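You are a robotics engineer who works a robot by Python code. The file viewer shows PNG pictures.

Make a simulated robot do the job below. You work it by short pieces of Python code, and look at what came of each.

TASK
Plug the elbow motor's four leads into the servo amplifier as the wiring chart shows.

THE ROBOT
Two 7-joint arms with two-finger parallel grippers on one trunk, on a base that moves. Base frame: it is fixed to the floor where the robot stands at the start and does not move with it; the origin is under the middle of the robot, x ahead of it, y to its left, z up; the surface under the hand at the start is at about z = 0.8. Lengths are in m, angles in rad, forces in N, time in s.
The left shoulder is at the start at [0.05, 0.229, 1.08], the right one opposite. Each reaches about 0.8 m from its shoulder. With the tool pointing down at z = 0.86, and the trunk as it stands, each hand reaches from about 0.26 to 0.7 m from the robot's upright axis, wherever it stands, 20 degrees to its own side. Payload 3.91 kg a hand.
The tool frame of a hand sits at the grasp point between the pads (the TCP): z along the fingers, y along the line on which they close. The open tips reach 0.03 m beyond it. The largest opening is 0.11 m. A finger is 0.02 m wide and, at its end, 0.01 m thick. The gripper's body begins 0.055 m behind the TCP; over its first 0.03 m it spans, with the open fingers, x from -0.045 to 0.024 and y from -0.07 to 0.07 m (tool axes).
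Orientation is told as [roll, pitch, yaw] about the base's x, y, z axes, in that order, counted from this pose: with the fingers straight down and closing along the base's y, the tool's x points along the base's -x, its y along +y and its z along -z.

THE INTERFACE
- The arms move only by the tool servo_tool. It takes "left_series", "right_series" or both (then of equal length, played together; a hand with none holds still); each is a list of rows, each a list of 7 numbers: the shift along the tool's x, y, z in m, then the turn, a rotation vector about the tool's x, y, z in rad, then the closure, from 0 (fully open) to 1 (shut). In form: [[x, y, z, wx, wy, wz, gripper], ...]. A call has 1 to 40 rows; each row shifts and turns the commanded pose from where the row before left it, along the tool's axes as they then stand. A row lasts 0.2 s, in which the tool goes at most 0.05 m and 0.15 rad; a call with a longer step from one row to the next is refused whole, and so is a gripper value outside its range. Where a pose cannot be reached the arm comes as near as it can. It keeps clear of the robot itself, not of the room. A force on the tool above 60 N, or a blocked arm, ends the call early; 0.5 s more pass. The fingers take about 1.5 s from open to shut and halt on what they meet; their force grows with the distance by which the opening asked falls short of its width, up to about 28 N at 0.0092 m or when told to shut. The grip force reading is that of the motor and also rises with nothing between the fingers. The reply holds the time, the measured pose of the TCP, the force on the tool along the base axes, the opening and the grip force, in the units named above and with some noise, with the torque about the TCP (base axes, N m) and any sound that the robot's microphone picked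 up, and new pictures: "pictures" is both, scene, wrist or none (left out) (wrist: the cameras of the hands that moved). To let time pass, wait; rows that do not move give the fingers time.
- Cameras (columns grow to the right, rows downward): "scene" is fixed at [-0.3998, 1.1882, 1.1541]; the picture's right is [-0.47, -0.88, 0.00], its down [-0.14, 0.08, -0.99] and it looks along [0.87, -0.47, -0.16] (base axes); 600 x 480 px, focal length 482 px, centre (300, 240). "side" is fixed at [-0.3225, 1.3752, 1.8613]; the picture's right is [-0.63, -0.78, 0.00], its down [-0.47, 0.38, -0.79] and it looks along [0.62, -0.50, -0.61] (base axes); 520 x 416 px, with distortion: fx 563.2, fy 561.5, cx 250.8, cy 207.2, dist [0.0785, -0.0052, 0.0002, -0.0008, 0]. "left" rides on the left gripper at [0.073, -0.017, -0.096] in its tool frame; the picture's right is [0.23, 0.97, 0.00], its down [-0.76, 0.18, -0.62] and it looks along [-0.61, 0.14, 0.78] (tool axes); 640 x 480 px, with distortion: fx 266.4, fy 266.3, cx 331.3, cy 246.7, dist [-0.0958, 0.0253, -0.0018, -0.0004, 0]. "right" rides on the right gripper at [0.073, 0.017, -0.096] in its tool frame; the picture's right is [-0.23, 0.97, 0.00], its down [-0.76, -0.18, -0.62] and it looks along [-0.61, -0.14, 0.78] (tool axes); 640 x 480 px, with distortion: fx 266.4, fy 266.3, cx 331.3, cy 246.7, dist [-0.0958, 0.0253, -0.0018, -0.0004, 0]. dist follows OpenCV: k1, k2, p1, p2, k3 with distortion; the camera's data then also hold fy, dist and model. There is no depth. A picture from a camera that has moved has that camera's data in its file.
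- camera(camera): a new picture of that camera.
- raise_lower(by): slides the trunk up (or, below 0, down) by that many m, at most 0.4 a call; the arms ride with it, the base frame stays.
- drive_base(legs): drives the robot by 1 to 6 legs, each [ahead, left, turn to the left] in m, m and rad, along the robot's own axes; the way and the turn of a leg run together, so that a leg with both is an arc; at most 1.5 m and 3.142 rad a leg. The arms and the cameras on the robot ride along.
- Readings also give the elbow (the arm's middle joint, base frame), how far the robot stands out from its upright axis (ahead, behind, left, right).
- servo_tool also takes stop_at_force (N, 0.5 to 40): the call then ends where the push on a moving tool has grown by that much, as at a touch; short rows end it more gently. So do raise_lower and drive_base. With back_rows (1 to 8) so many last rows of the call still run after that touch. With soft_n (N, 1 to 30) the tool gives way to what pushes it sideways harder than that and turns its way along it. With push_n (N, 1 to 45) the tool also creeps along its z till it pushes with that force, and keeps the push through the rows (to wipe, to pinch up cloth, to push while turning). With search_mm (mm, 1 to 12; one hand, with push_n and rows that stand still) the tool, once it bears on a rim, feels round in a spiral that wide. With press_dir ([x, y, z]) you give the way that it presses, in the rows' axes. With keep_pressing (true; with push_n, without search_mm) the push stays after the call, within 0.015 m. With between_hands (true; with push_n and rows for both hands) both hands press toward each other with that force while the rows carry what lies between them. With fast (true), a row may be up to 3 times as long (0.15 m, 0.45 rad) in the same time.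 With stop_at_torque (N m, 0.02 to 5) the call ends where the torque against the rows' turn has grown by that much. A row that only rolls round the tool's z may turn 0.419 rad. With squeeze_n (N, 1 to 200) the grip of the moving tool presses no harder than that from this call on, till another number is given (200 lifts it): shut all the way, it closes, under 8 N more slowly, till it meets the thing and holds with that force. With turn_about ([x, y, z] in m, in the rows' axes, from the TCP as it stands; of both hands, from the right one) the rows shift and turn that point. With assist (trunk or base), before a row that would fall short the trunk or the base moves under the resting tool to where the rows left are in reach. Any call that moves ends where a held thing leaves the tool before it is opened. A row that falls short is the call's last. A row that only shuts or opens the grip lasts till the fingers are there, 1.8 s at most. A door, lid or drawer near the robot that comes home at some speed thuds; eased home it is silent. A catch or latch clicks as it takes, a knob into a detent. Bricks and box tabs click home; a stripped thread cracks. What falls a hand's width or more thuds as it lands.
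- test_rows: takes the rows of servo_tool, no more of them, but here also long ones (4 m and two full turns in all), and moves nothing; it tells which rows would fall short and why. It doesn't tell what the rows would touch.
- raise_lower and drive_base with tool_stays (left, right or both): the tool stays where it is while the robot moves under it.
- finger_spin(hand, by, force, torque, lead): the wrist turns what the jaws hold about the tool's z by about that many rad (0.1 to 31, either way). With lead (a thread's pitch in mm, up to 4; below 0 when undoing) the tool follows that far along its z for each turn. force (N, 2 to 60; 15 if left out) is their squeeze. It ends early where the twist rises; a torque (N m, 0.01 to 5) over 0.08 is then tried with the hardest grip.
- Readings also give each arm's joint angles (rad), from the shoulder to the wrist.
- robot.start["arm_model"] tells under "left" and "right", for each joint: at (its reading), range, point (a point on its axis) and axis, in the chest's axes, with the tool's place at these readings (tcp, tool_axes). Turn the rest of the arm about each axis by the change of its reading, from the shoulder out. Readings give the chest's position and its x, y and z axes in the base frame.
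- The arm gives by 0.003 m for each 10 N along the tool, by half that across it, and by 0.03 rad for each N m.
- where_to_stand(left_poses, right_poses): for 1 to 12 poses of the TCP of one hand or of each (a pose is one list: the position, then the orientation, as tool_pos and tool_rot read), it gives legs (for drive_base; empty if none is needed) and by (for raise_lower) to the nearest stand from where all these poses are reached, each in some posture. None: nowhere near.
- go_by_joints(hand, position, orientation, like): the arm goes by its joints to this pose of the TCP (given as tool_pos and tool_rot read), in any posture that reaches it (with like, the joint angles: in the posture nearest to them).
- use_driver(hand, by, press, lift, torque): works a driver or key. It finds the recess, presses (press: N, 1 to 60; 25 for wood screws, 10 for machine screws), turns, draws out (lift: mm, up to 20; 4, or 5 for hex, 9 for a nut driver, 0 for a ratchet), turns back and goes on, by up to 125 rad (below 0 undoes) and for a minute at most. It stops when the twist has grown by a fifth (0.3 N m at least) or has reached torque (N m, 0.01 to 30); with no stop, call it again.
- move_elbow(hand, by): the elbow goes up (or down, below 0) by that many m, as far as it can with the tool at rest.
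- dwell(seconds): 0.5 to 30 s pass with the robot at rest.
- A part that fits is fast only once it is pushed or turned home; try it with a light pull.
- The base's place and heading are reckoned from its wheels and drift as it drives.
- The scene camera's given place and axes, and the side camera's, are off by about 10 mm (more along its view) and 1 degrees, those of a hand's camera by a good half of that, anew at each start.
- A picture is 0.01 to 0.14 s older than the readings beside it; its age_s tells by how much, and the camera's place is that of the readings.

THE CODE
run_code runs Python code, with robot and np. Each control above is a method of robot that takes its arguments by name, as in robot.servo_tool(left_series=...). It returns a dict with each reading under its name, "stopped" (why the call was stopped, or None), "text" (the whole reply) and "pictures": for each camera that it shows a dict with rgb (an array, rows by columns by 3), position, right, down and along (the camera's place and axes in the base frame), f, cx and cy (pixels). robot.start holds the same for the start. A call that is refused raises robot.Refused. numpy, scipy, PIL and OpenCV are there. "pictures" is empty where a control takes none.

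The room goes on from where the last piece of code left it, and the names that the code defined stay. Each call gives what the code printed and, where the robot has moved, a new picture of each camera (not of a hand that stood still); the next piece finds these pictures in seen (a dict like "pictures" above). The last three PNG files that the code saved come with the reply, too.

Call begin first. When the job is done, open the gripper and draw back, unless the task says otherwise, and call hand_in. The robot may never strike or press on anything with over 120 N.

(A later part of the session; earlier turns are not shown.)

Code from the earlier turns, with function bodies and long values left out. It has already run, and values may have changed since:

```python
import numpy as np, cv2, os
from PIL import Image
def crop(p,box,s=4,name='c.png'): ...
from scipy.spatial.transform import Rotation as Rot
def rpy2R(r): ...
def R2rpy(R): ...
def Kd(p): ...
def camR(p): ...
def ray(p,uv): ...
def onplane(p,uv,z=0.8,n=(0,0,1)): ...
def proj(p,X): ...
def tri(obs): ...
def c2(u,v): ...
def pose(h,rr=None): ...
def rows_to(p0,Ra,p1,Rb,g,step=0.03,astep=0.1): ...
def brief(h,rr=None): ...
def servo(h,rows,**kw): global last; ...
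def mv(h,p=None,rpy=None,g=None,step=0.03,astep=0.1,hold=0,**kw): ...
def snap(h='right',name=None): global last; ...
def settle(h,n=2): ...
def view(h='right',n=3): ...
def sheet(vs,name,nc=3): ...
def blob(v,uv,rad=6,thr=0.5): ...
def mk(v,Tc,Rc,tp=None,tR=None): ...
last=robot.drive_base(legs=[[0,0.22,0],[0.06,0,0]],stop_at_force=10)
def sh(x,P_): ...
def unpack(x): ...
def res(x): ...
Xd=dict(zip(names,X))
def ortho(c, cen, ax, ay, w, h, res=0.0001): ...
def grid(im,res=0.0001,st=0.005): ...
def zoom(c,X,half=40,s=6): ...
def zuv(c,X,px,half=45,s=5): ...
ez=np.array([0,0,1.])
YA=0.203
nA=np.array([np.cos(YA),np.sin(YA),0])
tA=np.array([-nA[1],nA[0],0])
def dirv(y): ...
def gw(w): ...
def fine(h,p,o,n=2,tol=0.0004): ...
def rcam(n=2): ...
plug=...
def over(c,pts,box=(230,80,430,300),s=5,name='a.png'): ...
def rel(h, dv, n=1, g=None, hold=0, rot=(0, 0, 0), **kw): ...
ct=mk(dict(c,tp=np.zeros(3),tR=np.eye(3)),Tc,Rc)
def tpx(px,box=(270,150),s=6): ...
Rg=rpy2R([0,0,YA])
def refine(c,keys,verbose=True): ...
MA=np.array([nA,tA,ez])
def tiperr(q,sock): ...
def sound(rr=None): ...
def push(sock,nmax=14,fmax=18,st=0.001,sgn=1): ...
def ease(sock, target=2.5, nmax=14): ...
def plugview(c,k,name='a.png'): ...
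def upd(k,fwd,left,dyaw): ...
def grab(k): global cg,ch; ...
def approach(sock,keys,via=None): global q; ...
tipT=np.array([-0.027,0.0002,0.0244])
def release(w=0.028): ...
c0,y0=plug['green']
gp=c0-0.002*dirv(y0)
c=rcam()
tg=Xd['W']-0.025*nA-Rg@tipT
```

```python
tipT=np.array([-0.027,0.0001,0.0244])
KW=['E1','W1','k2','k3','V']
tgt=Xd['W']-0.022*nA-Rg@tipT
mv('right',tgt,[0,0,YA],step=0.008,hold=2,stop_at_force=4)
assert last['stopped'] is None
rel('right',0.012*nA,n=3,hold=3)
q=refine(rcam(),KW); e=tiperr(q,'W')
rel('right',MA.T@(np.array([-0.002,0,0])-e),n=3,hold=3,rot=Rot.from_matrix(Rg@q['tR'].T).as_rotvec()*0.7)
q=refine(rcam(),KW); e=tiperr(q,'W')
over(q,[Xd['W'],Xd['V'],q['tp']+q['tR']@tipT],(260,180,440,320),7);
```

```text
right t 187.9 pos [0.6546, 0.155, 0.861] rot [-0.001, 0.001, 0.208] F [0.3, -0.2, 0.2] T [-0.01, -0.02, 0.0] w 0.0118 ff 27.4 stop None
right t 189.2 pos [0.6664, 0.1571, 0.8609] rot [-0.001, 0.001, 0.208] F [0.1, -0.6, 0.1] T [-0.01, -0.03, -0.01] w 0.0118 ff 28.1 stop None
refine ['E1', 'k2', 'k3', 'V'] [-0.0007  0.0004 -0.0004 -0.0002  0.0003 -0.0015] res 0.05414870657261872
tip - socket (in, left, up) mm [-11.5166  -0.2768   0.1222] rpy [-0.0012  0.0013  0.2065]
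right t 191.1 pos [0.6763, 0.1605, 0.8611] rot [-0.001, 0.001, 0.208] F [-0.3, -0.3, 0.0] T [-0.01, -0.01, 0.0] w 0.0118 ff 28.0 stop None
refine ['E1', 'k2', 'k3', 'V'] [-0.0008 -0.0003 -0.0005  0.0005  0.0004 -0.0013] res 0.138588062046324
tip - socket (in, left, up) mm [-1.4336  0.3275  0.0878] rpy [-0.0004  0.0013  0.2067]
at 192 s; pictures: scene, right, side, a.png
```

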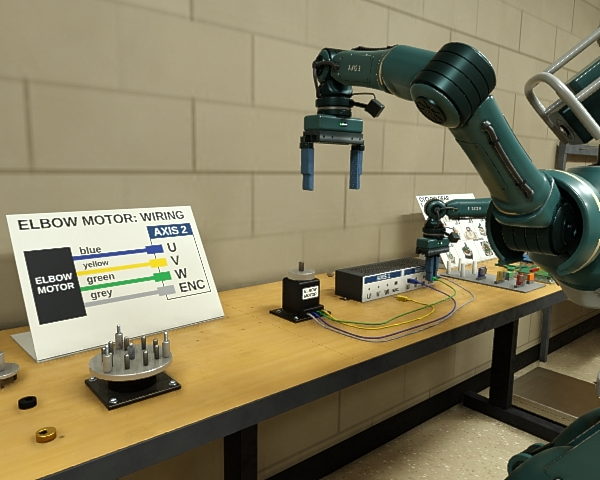

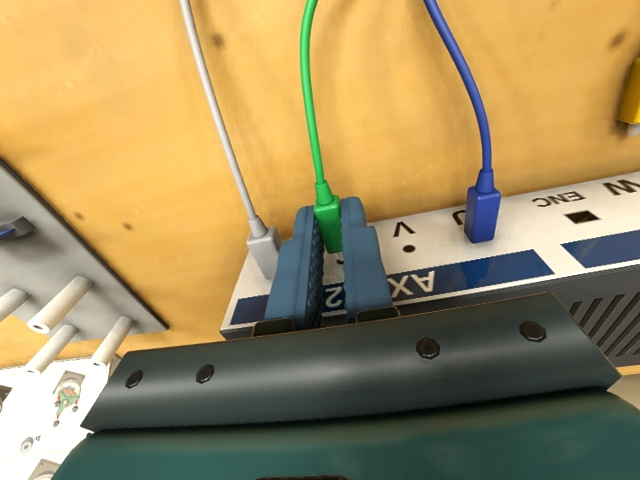

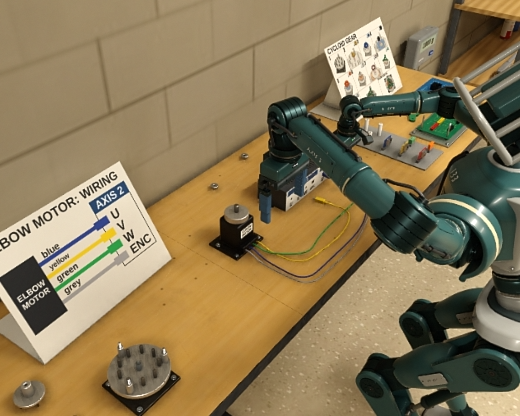

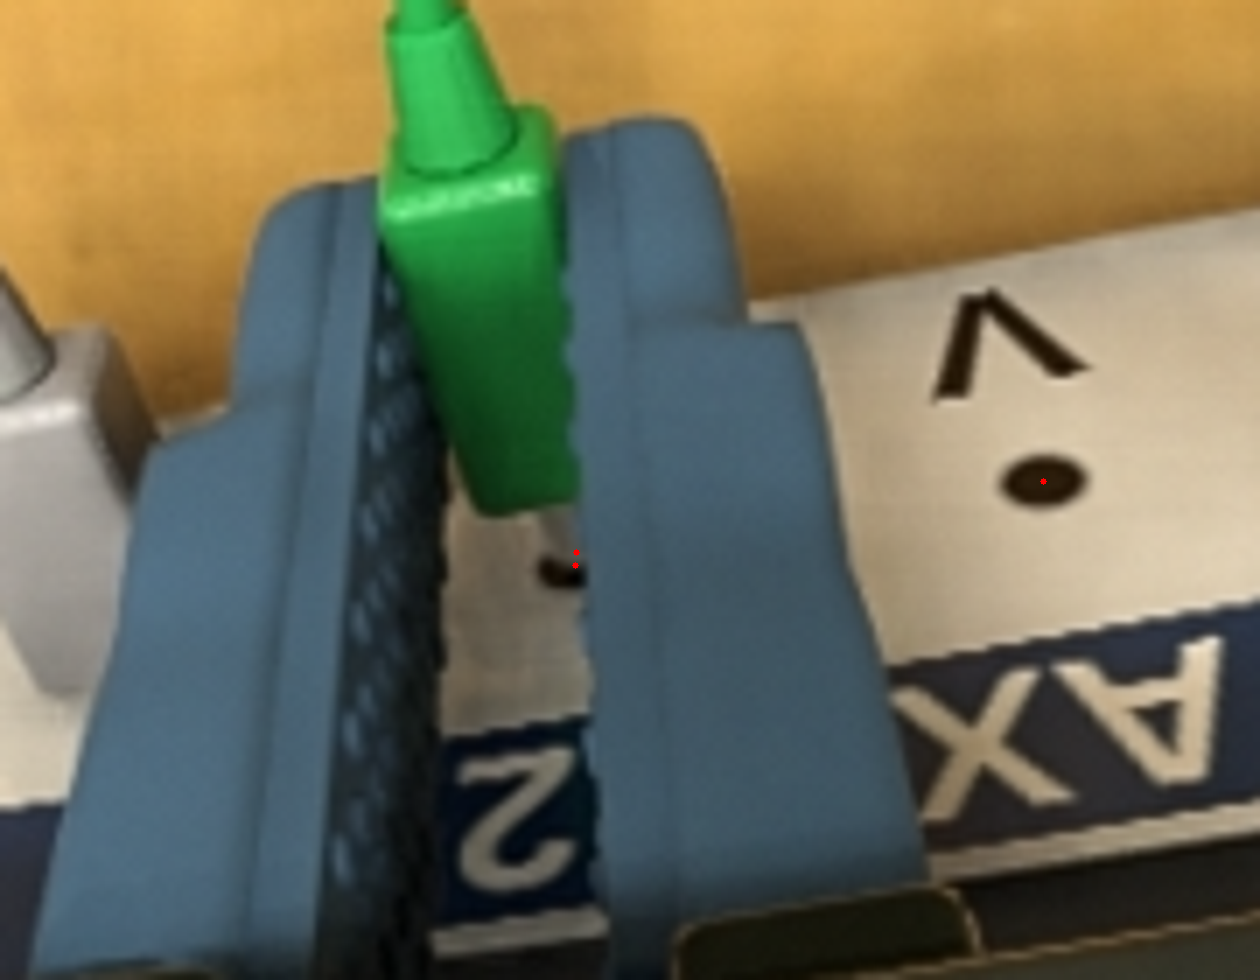

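```python
push('W',21,15)
q=refine(rcam(),KW); e=tiperr(q,'W')
over(q,[],(290,190,430,310),8);
```

```text
0 tip [-0.9 -0.  -0.3] F [ 0.2 -0.3 -0.5] T [-0.02, -0.01, -0.03] pitch 0.001 0.0118 [] None
1 tip [-0.9 -0.  -0.3] F [-0.1 -0.6 -1. ] T [-0.02, 0.02, -0.01] pitch 0.001 0.0118 [] None
2 tip [ 2.2 -0.1  0.1] F [-1.8 -0.1 -1.6] T [-0.05, 0.11, -0.03] pitch 0.004 0.0118 [] None
3 tip [ 2.1 -0.4 -0.2] F [-2.7 -0.7 -2.4] T [-0.02, 0.14, 0.02] pitch 0.006 0.0118 [] None
4 tip [ 2.4 -0.4 -0.1] F [-3.5 -0.7 -2.5] T [-0.06, 0.12, -0.03] pitch 0.006 0.0118 [] None
5 tip [3.  0.3 0.7] F [-4.3  0.3 -2.3] T [-0.02, 0.16, 0.03] pitch 0.006 0.0118 [] None
6 tip [3.3 0.4 0.4] F [-5.3 -0.9 -1.9] T [-0.04, 0.16, -0.03] pitch 0.008 0.0118 [] None
7 tip [ 4.3 -0.5  0.4] F [-7.1 -0.8 -1.9] T [-0.08, 0.2, -0.04] pitch 0.011 0.0118 [] None
8 tip [ 5.2 -0.1 -0.1] F [-8.6 -0.4 -1.7] T [-0.03, 0.24, -0.02] pitch 0.013 0.0118 [] None
9 tip [ 5.2 -0.2 -0.1] F [-9.3 -0.3 -1.7] T [-0.06, 0.24, 0.02] pitch 0.013 0.0118 [] None
10 tip [ 5.6 -0.1 -0.2] F [-10.3  -1.8  -1.3] T [-0.08, 0.27, -0.06] pitch 0.015 0.0118 [] None
11 tip [ 6.7 -0.4  0.3] F [-12.   -1.2  -1.2] T [-0.1, 0.28, -0.04] pitch 0.016 0.0118 [] None
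12 tip [7.7 0.6 0.1] F [-9.  -1.8 -1.8] T [-0.08, 0.23, -0.05] pitch 0.012 0.0118 ['heard: snap'] None
13 tip [10.4 -0.3 -0.3] F [-9.1 -0.8 -1.9] T [-0.04, 0.24, -0.01] pitch 0.012 0.0118 [] None
14 tip [10.8 -0.3 -0.3] F [-10.5  -1.6   0.3] T [-0.05, 0.23, -0.03] pitch 0.012 0.0118 [] None
15 tip [10.8 -0.4 -0.4] F [-14.   -1.    0.7] T [-0.08, 0.27, -0.04] pitch 0.015 0.0118 [] None
16 tip [10.8 -0.3 -0.3] F [-17.6  -1.3   0.7] T [-0.11, 0.29, -0.04] pitch 0.017 0.0118 [] None
refine ['E1', 'k2', 'k3', 'V'] [-0.0011  0.0002 -0.0001 -0.0033  0.0002 -0.0007] res 0.10146149094470049
tip - socket (in, left, up) mm [ 9.7457  0.0723 -0.4255] rpy [-0.0032  0.0179  0.2072]
at 208 s; pictures: scene, right, side, a.png
```

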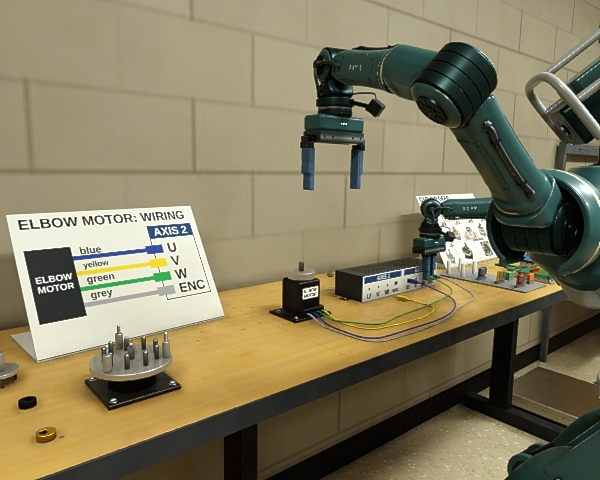

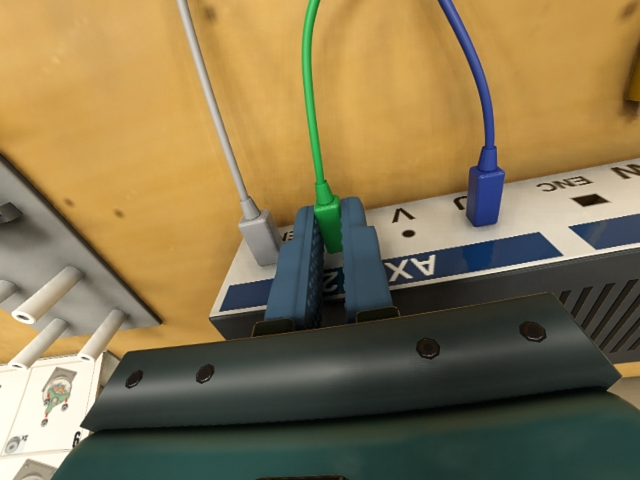

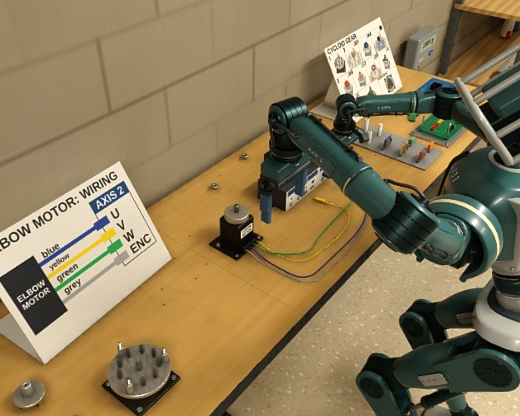

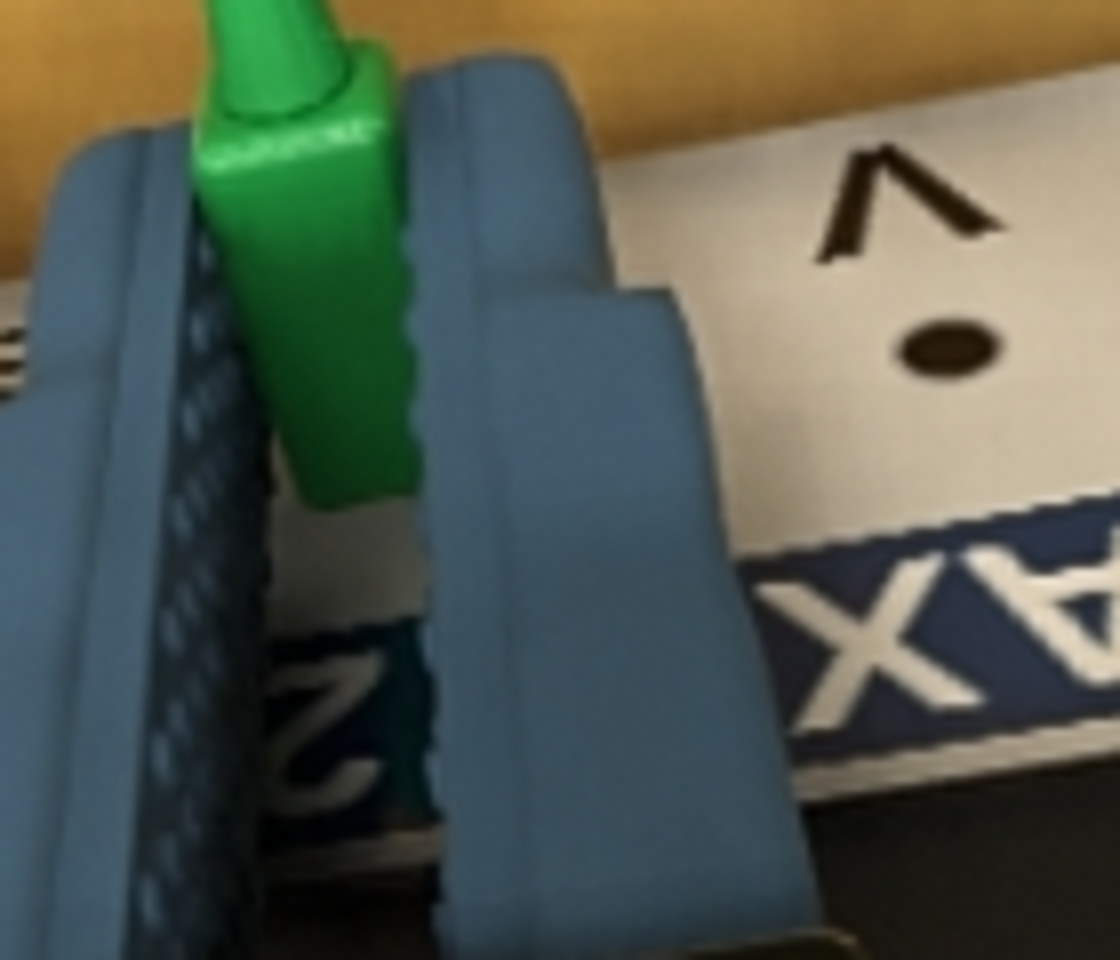

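```python
ease('W',2.0,12)
q=refine(rcam(),KW); e=tiperr(q,'W')
release(0.025)
rel('right',ez*0.03,n=2)
c0,y0=plug['yellow']; gp=c0-0.002*dirv(y0)
mv('right',[0.53,0.28,0.96],[0,0,y0],hold=2,step=0.025)
cb=rcam(); Image.fromarray(cb['rgb'][::-1,::-1]).resize((1280,960),Image.BICUBIC).save('b.png')
mv('right',[gp[0],gp[1],0.88],[0,0,y0],hold=3,step=0.02)
c=rcam(); plugview(c,'yellow');
```

```text
back 0 tip [10.8 -0.3 -0.3] F [-13.9  -0.7   0. ] []
 back 1 tip [10.8 -0.3 -0.3] F [-11.9   0.4  -1.4] []
 back 2 tip [10.9 -0.4 -0.3] F [-9.9 -0.5  0. ] []
 back 3 tip [10.9 -0.3 -0.3] F [-7.9  1.1 -2.3] []
 back 4 tip [10.8 -0.4 -0.2] F [-3.3  1.4 -3.5] []
 back 5 tip [10.9 -0.4 -0.2] F [-1.6  0.2 -1.4] []
 back 6 tip [10.8 -0.4 -0.2] F [-0.4  0.  -0.3] []
 back 7 tip [10.8 -0.4 -0.1] F [ 3.4  0.3 -0.8] []
refine ['E1', 'k2', 'k3', 'V'] [-0.0012  0.0003 -0.0001 -0.0005  0.0003 -0.0026] res 0.0944946630344532
tip - socket (in, left, up) mm [ 9.7139  0.0262 -0.2838] rpy [-0.0014 -0.0036  0.2054]
right t 218.8 pos [0.6876, 0.1619, 0.8602] rot [0.0, -0.001, 0.209] F [0.5, 0.4, 0.5] T [0.0, -0.01, -0.01] w 0.0118 ff 27.5 stop None
right t 220.0 pos [0.6876, 0.1619, 0.8602] rot [0.0, -0.001, 0.209] F [0.4, -0.7, -0.1] T [-0.03, 0.02, -0.01] w 0.0252 ff 0.1 stop None
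right t 221.2 pos [0.6835, 0.1605, 0.9001] rot [0.0, -0.003, 0.209] F [0.4, -0.3, -0.3] T [-0.01, -0.02, -0.02] w 0.0252 ff 0.2 stop None
right t 222.0 pos [0.6825, 0.1606, 0.9295] rot [0.0, -0.001, 0.207] F [0.5, -0.5, 0.7] T [-0.01, 0.02, 0.03] w 0.0252 ff 0.0 stop None
right t 224.1 pos [0.5314, 0.2811, 0.9608] rot [-0.005, 0.006, 0.181] F [-0.7, 0.4, 0.5] T [-0.02, -0.05, -0.01] w 0.0252 ff 0.0 stop None
right t 226.7 pos [0.6149, 0.3234, 0.8803] rot [-0.003, -0.003, 0.179] F [-0.2, 0.4, -0.1] T [0.0, 0.02, 0.02] w 0.0252 ff 0.0 stop None
at 227 s; pictures: scene, right, side, b.png, a.png
```

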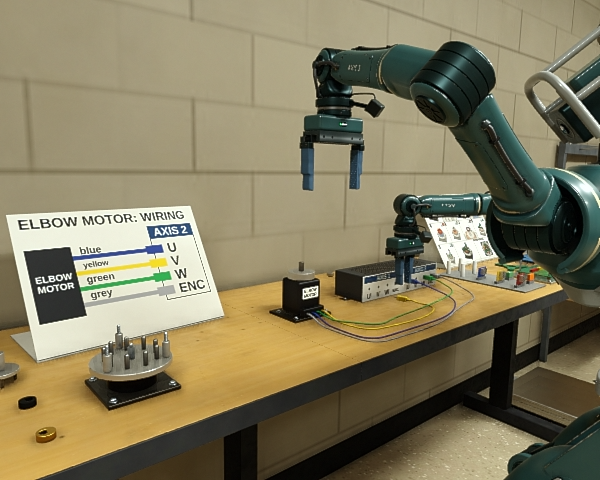

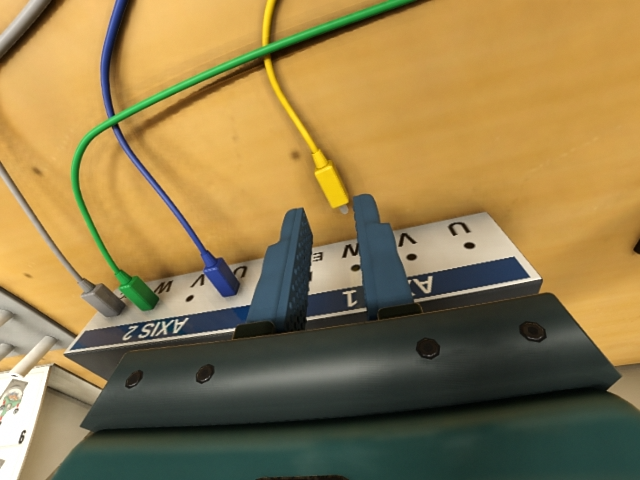

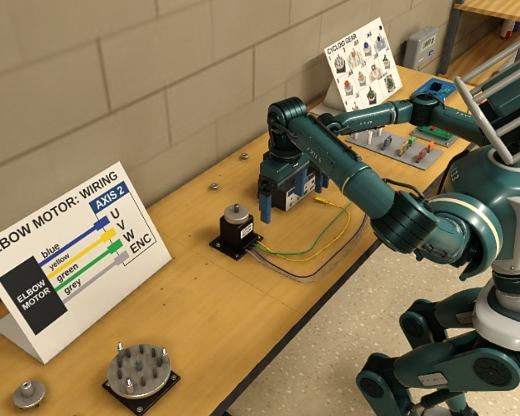

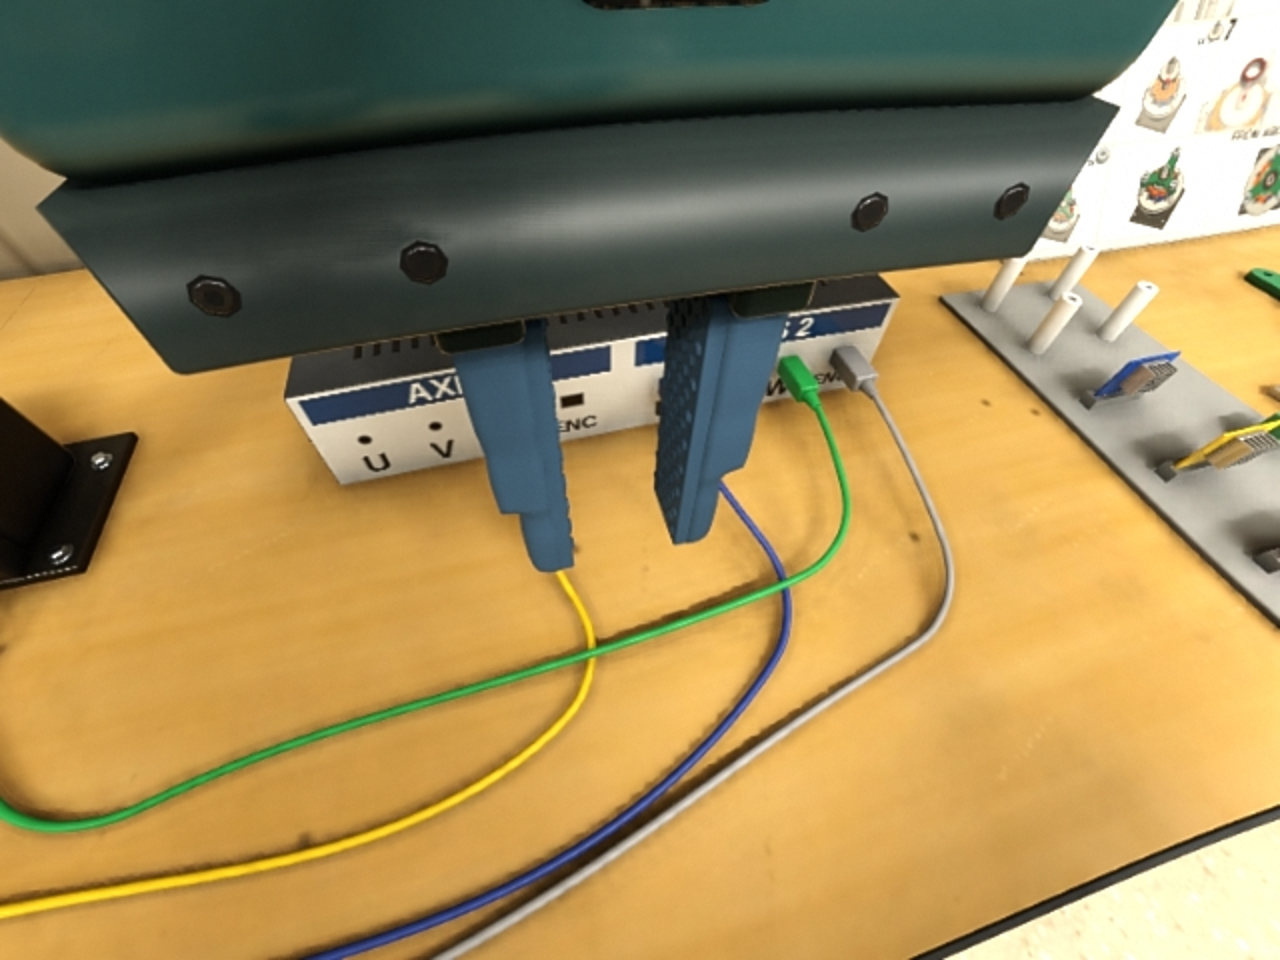

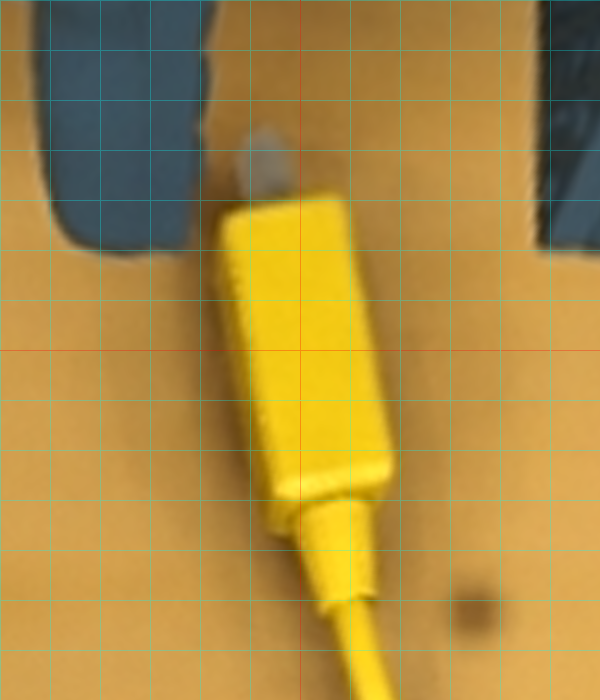

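```python
upd('yellow',0.0006,-0.0009,0.187)
c0,y0=plug['yellow']; gp=c0-0.002*dirv(y0)
mv('right',[gp[0],gp[1],0.85],[0,0,y0],hold=3,step=0.008)
c=rcam(); plugview(c,'yellow','b.png'); print(gp,c['tp'])
grab('yellow')
```

```text
right t 228.8 pos [0.6163, 0.3238, 0.8487] rot [-0.001, -0.002, 0.366] F [-0.2, 0.4, 0.2] T [-0.01, 0.04, -0.01] w 0.0252 ff 0.1 stop None
[0.6162 0.3226 0.81  ] [0.6164 0.3237 0.8489]
right t 230.8 pos [0.6174, 0.3236, 0.8369] rot [-0.001, -0.002, 0.364] F [0.2, 0.6, 0.2] T [0.0, 0.01, -0.01] w 0.0252 ff 0.0 stop None
right t 233.4 pos [0.6174, 0.3226, 0.8301] rot [0.001, -0.004, 0.364] F [-0.9, 0.3, 1.1] T [-0.01, 0.07, 0.0] w 0.0252 ff 0.1 stop None
Traceback (most recent call last):
  File "code33", line 6, in <module>
    grab('yellow')
    ~~~~^^^^^^^^^^
  File "code23", line 10, in grab
    assert last['stopped'] and last['right_tool_pos'][2]<0.8315
           ^^^^^^^^^^^^^^^^^^^^^^^^^^^^^^^^^^^^^^^^^^^^^^^^^^^^
AssertionError
at 233 s; pictures: scene, right, side, b.png
```

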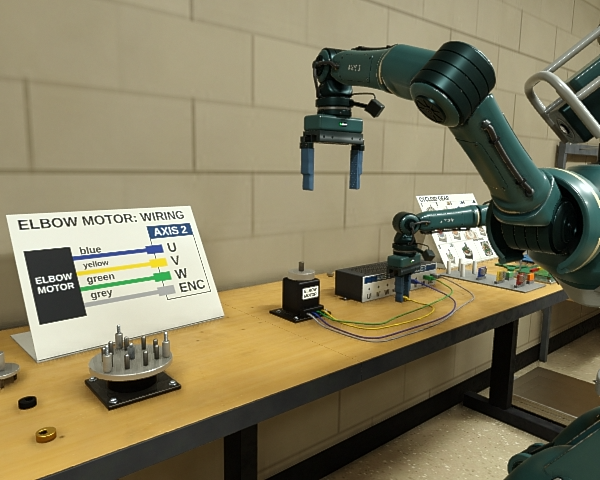

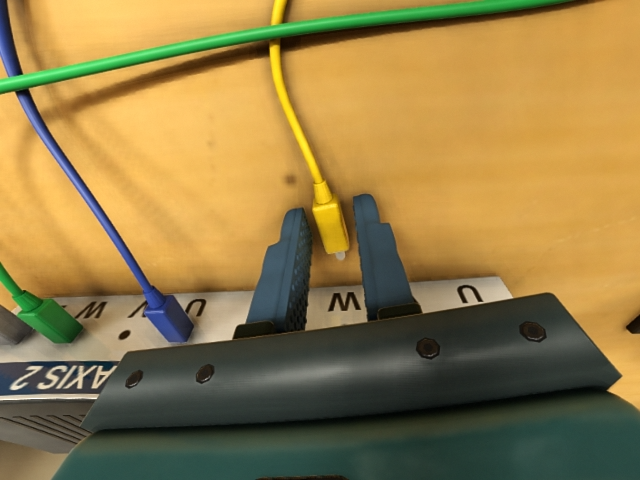

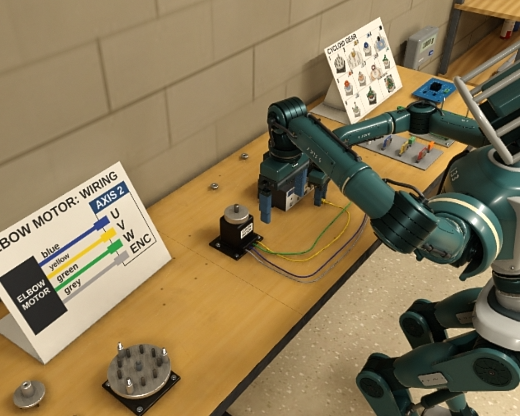

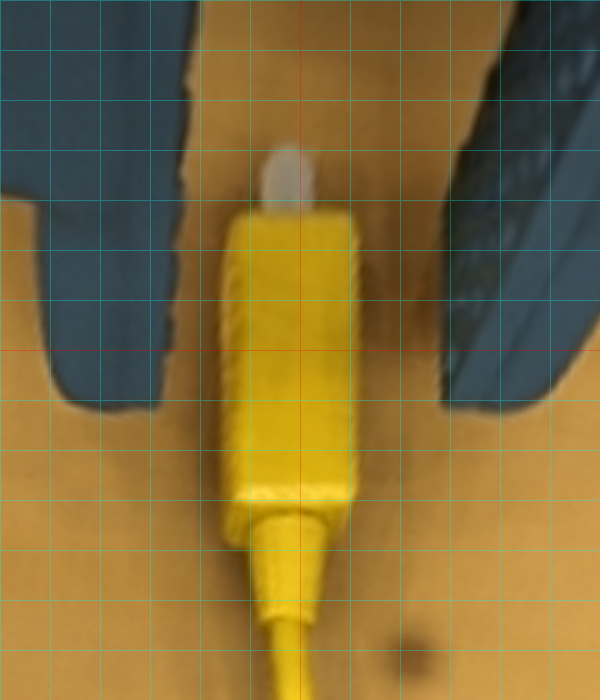

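```python
rel('right',[0,0,-0.003],n=5,stop_at_force=2.0)
rel('right',ez*0.001-0.001*dirv(y0),hold=2)
rel('right',[0,0,0],g=1.0,hold=3)
cg=rcam()
rel('right',[0,0,0.031],n=5,hold=3)
ch=rcam()
Image.fromarray(np.hstack([over(cg,[],(270,150,410,300),6,None),over(ch,[],(270,150,410,300),6,None)])).save('a.png')
print(cg['tp'],ch['tp'])
```

```text
right t 234.4 pos [0.6174, 0.3226, 0.8301] rot [-0.001, -0.002, 0.364] F [-1.1, -0.6, 1.0] T [-0.03, -0.02, 0.02] w 0.0251 ff 0.1 stop stopped in row 2 (right hand): the force on the tool changed by as much as was asked; the commanded pose now lies on the row's line, as far along as the tool got
right t 235.0 pos [0.6146, 0.3219, 0.8308] rot [-0.001, -0.002, 0.366] F [-0.7, 0.0, 0.2] T [0.02, -0.03, -0.01] w 0.0252 ff 0.2 stop None
right t 236.4 pos [0.6149, 0.3217, 0.8311] rot [0.004, 0.004, 0.366] F [-0.2, 0.8, 0.3] T [0.01, -0.01, 0.0] w 0.0117 ff 28.4 stop None
right t 238.7 pos [0.6146, 0.3217, 0.8625] rot [0.004, 0.004, 0.364] F [-0.1, -0.9, -0.3] T [0.0, 0.01, -0.02] w 0.0117 ff 27.8 stop None
[0.6149 0.3217 0.8311] [0.6146 0.3217 0.8622]
at 239 s; pictures: scene, right, side, a.png
```

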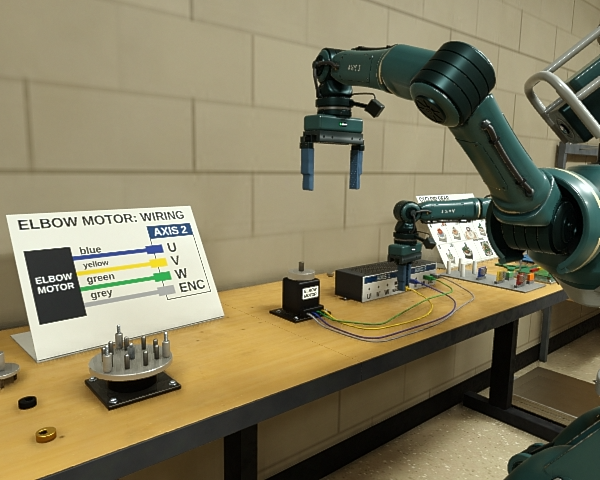

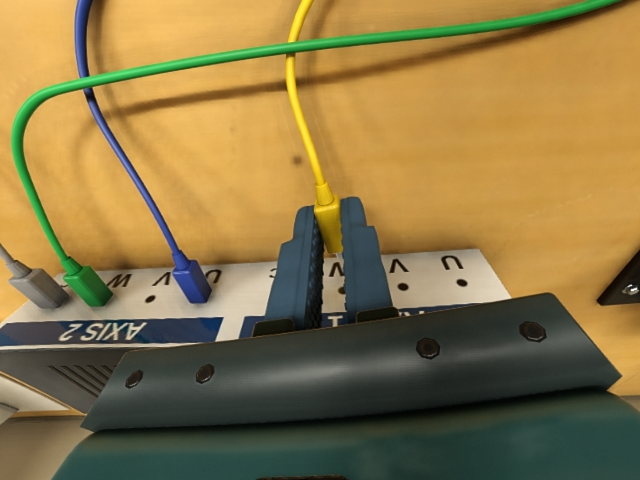

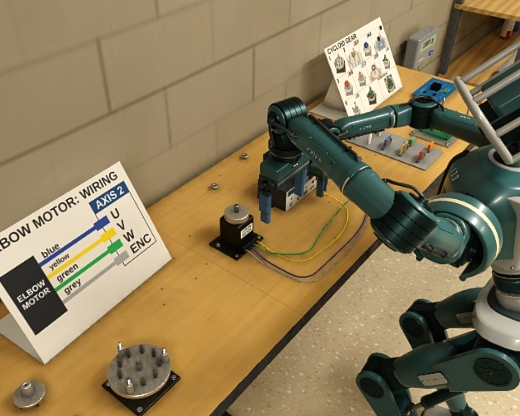

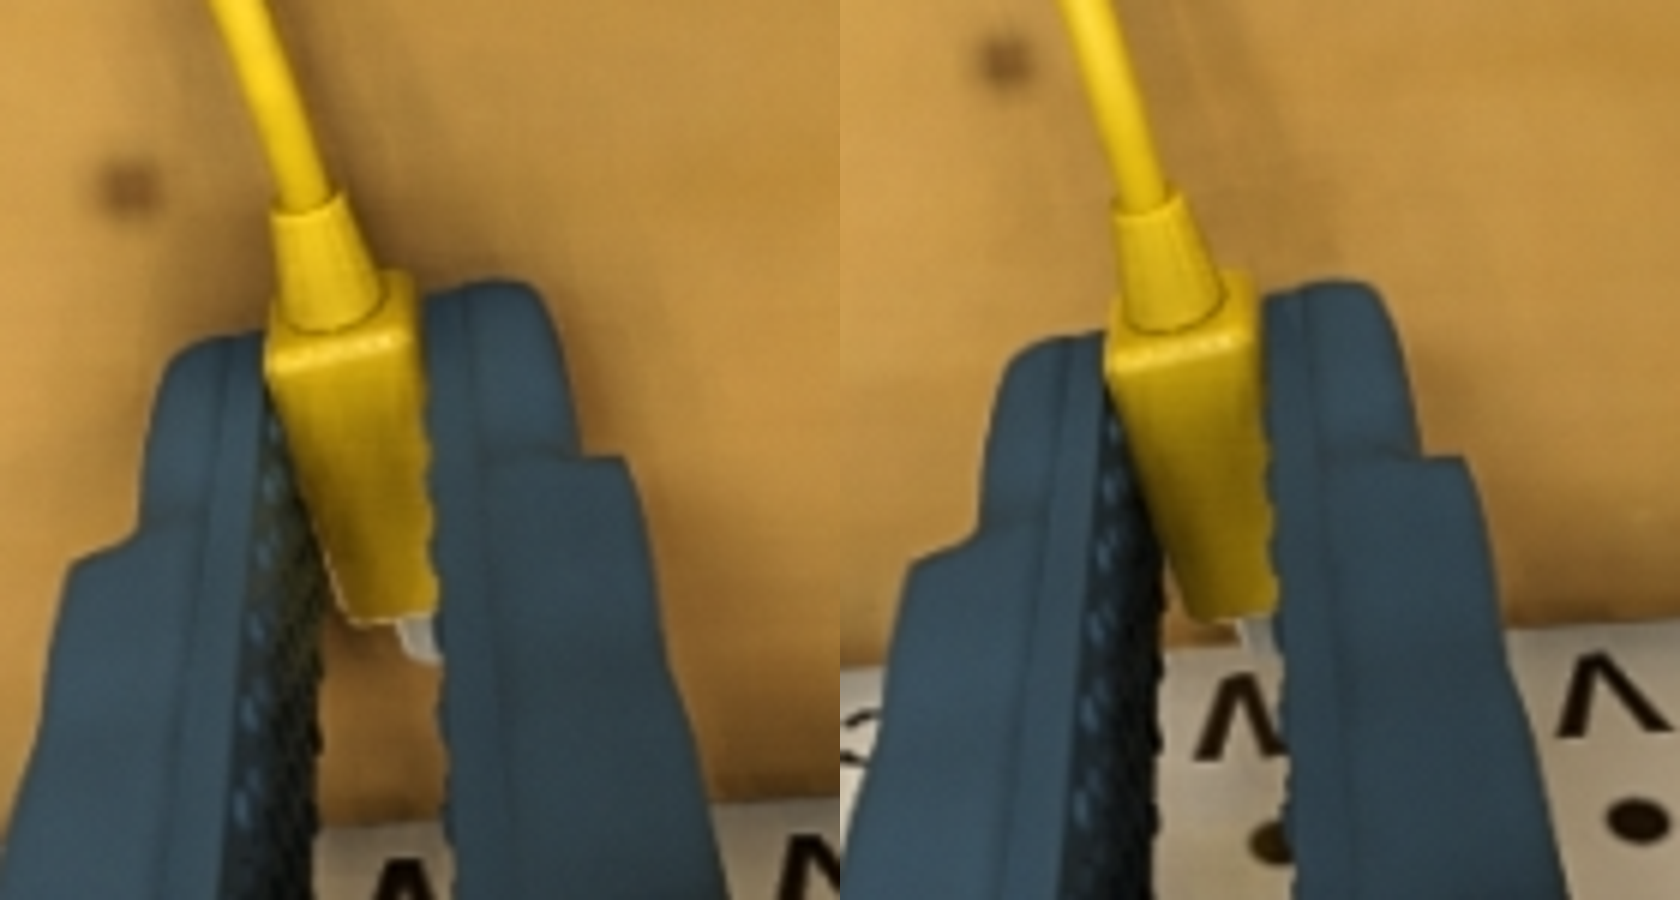

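```python
tipT=np.array([-0.0273,0.0001,0.0243])
p0,_=pose('right'); tg=Xd['V']-0.014*nA-Rg@tipT
lat=(p0-tg)@tA; print(lat)
a=tg+lat*tA; a[2]=0.886
mv('right',a,[0,0,YA],step=0.008,hold=1,stop_at_force=4)
assert last['stopped'] is None
rel('right',-tA*(lat-0.04),n=12,hold=3,stop_at_force=4)
```

```text
0.13202446997922354
right t 240.9 pos [0.6282, 0.3249, 0.8877] rot [-0.001, -0.002, 0.21] F [0.7, -0.5, 0.0] T [0.0, -0.01, -0.01] w 0.0117 ff 28.4 stop None
right t 245.3 pos [0.6469, 0.2349, 0.8851] rot [-0.001, -0.002, 0.21] F [-0.1, 0.1, 0.3] T [0.03, 0.0, -0.02] w 0.0117 ff 27.7 stop None
at 245 s; pictures: scene, right, side
```

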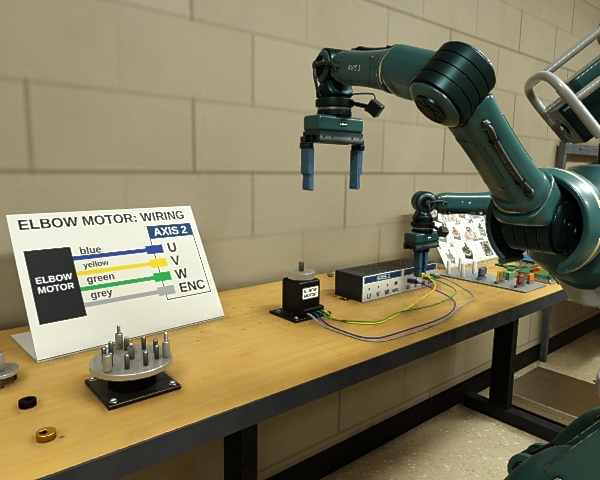

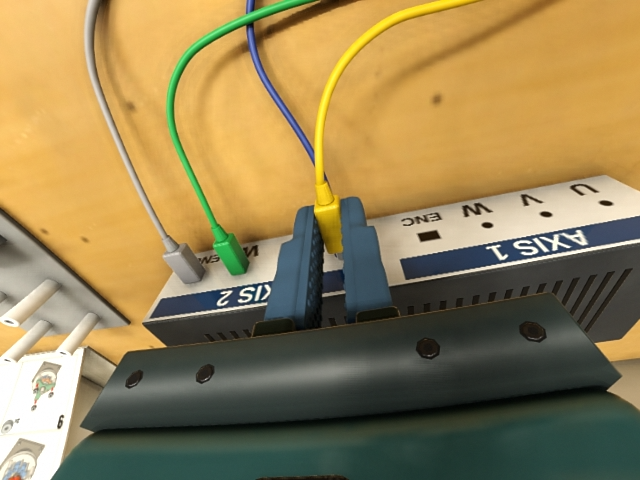

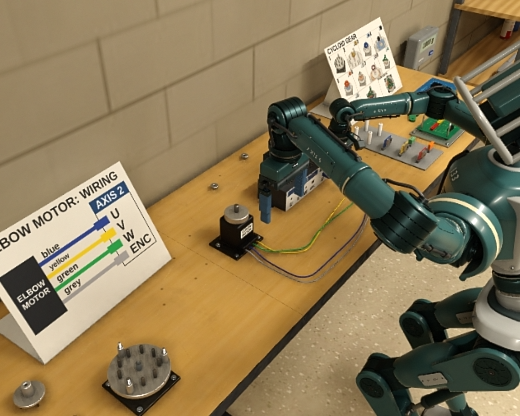

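```python
tgt=Xd['V']-0.010*nA-Rg@tipT
mv('right',[tgt[0],tgt[1],0.885],[0,0,YA],step=0.007,hold=2,stop_at_force=4)
assert last['stopped'] is None
mv('right',tgt,[0,0,YA],step=0.005,hold=3,stop_at_force=4)
assert last['stopped'] is None
KV=['E1','W1','V1','k2','k3']
q=refine(rcam(),KV); e=tiperr(q,'V')
rel('right',MA.T@(np.array([-0.002,0,0])-e),n=3,hold=3,rot=Rot.from_matrix(Rg@q['tR'].T).as_rotvec()*0.7)
q=refine(rcam(),KV); e=tiperr(q,'V')
over(q,[Xd['V'],q['tp']+q['tR']@tipT],(260,180,440,320),7);
```

```text
right t 247.5 pos [0.6592, 0.1956, 0.8856] rot [0.001, -0.002, 0.201] F [0.0, -0.2, -1.1] T [0.0, 0.0, -0.01] w 0.0117 ff 27.6 stop None
right t 249.6 pos [0.6583, 0.1964, 0.8608] rot [0.001, -0.002, 0.199] F [0.1, 0.2, 0.0] T [0.02, 0.0, -0.03] w 0.0117 ff 27.3 stop None
refine ['E1', 'W1', 'k2', 'k3'] [-0.0002  0.0004 -0.0001 -0.0015  0.     -0.    ] res 0.17261786182012884
tip - socket (in, left, up) mm [-10.7014   0.6533   0.6326] rpy [-0.0005 -0.0017  0.199 ]
right t 251.8 pos [0.6673, 0.1981, 0.8595] rot [0.001, -0.002, 0.201] F [0.6, 0.8, 0.1] T [-0.01, 0.01, -0.01] w 0.0117 ff 27.9 stop None
refine ['E1', 'W1', 'k2', 'k3'] [-0.001   0.0001  0.0001 -0.0013  0.0001 -0.0002] res 0.07077340317857761
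tip - socket (in, left, up) mm [-2.3679  0.3429 -0.6374] rpy [-0.0002 -0.0016  0.1988]
at 252 s; pictures: scene, right, side, a.png
```

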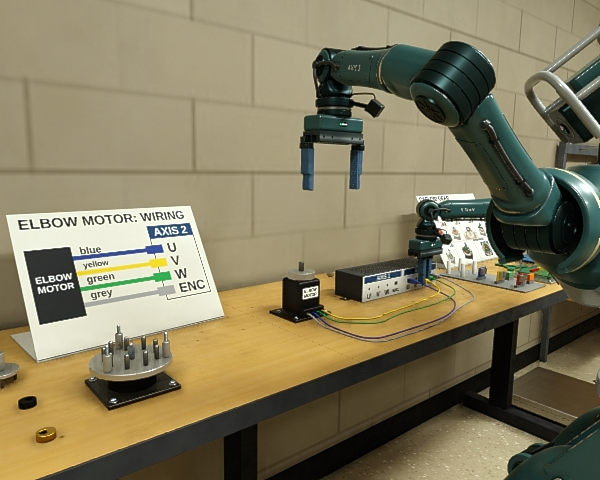

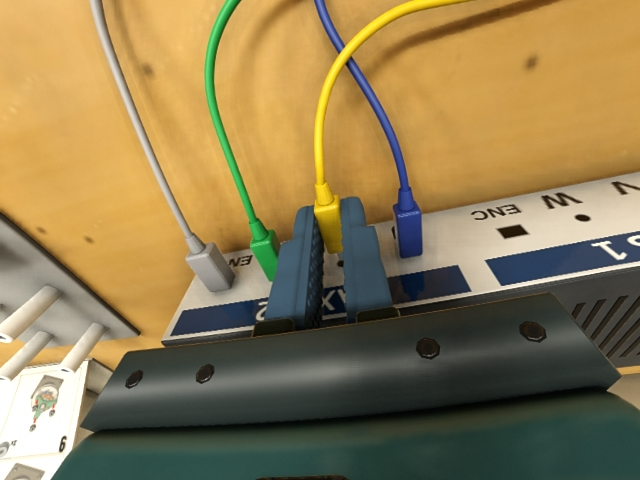

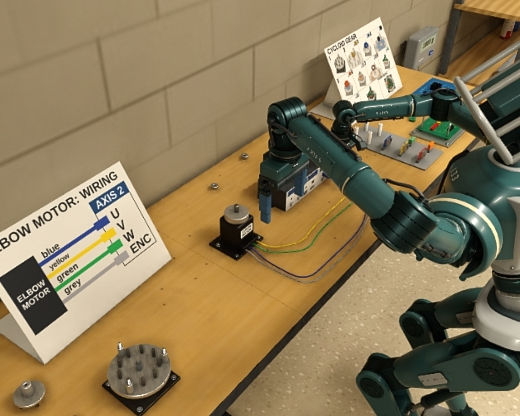

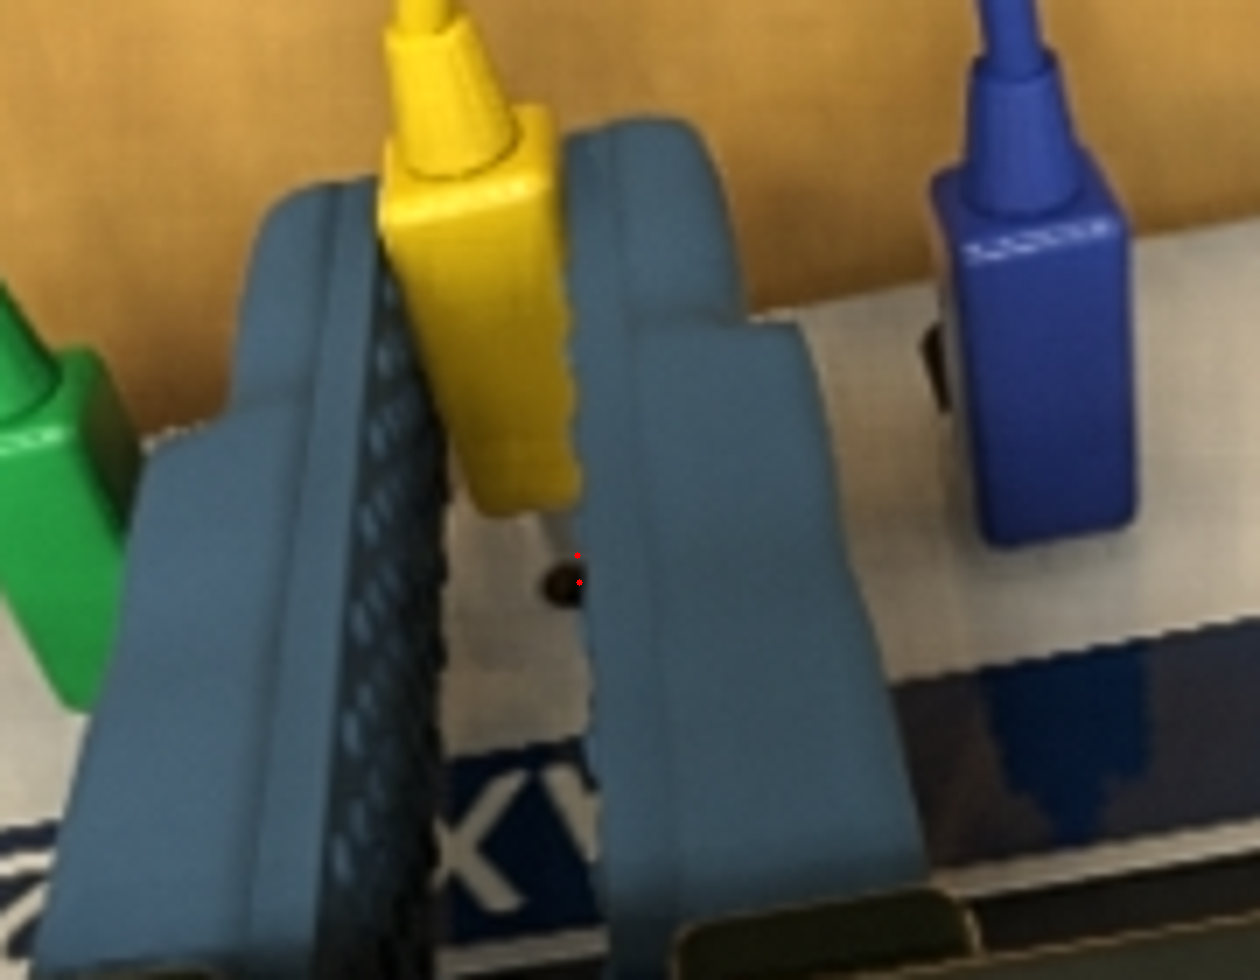

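```python
rel('right',MA.T@np.array([0.001,-0.0002,0.0003]),hold=2)
push('V',22,15)
q=refine(rcam(),KV); e=tiperr(q,'V')
over(q,[],(290,190,430,310),8);
```

```text
right t 253.1 pos [0.6675, 0.1969, 0.8593] rot [0.001, -0.002, 0.199] F [-0.6, 0.1, 0.1] T [-0.02, 0.0, 0.0] w 0.0117 ff 28.3 stop None
0 tip [ 0.8  0.1 -1. ] F [ 0.2 -0.2 -0.1] T [-0.02, -0.02, -0.02] pitch -0.002 0.0117 [] None
1 tip [ 1.7 -0.3  0.3] F [-1.1  1.1  1. ] T [0.04, -0.03, 0.0] pitch -0.004 0.0117 [] None
2 tip [ 1.9  0.3 -0.3] F [-1.8  0.6 -0. ] T [0.03, 0.05, 0.01] pitch 0.0 0.0117 [] None
3 tip [ 2.   0.2 -0.3] F [-1.9  1.3 -0. ] T [0.0, 0.07, 0.02] pitch 0.0 0.0117 [] None
4 tip [ 3.6 -0.4  0.5] F [-3.   1.2  0.3] T [0.05, 0.09, -0.01] pitch 0.003 0.0117 [] None
5 tip [2.8 1.2 0.6] F [-5.1  1.1  0.2] T [-0.01, 0.11, 0.04] pitch 0.006 0.0117 [] None
6 tip [3.1 1.2 0.6] F [-5.7  1.5  0.4] T [0.01, 0.16, 0.01] pitch 0.006 0.0117 [] None
7 tip [ 4.1 -0.7 -0.8] F [-7.2  2.1 -0.1] T [0.0, 0.17, 0.07] pitch 0.008 0.0117 [] None
8 tip [ 4.6 -0.7 -0.8] F [-8.3  1.   1. ] T [-0.02, 0.2, 0.04] pitch 0.009 0.0117 [] None
9 tip [ 4.4  0.8 -0.4] F [-9.1  0.8  1.3] T [-0.04, 0.22, 0.01] pitch 0.012 0.0117 [] None
10 tip [6.2 0.1 0.7] F [-11.6   0.3   1.3] T [-0.07, 0.22, -0.01] pitch 0.014 0.0117 [] None
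11 tip [ 8.6 -0.3  0.4] F [-8.7  0.6  0.3] T [0.01, 0.18, 0.01] pitch 0.012 0.0117 [] None
12 tip [ 9.1 -0.1 -0.5] F [-9.1  0.5  0.7] T [-0.06, 0.23, 0.0] pitch 0.012 0.0117 ['heard: snap'] None
13 tip [ 9.4 -0.1 -0.5] F [-9.   0.6  0.5] T [-0.03, 0.21, -0.01] pitch 0.012 0.0117 [] None
14 tip [ 9.4 -0.1 -0.4] F [-11.4   1.1   1.3] T [-0.03, 0.23, 0.02] pitch 0.014 0.0117 [] None
15 tip [ 9.6 -0.2 -0.4] F [-13.4  -0.1   1.3] T [-0.04, 0.25, -0.02] pitch 0.014 0.0117 [] None
16 tip [11.  -1.2 -0.6] F [-17.3  -0.5   1.5] T [-0.02, 0.27, 0.03] pitch 0.016 0.0117 [] None
skip W1 [-3.6214  2.0719]
refine ['E1', 'k2', 'k3'] [-0.0016  0.0004  0.0006 -0.0007  0.0003 -0.0004] res 0.1175343608067152
tip - socket (in, left, up) mm [ 9.5316 -0.4937  0.0072] rpy [0.0004 0.0164 0.2036]
at 269 s; pictures: scene, right, side, a.png
```

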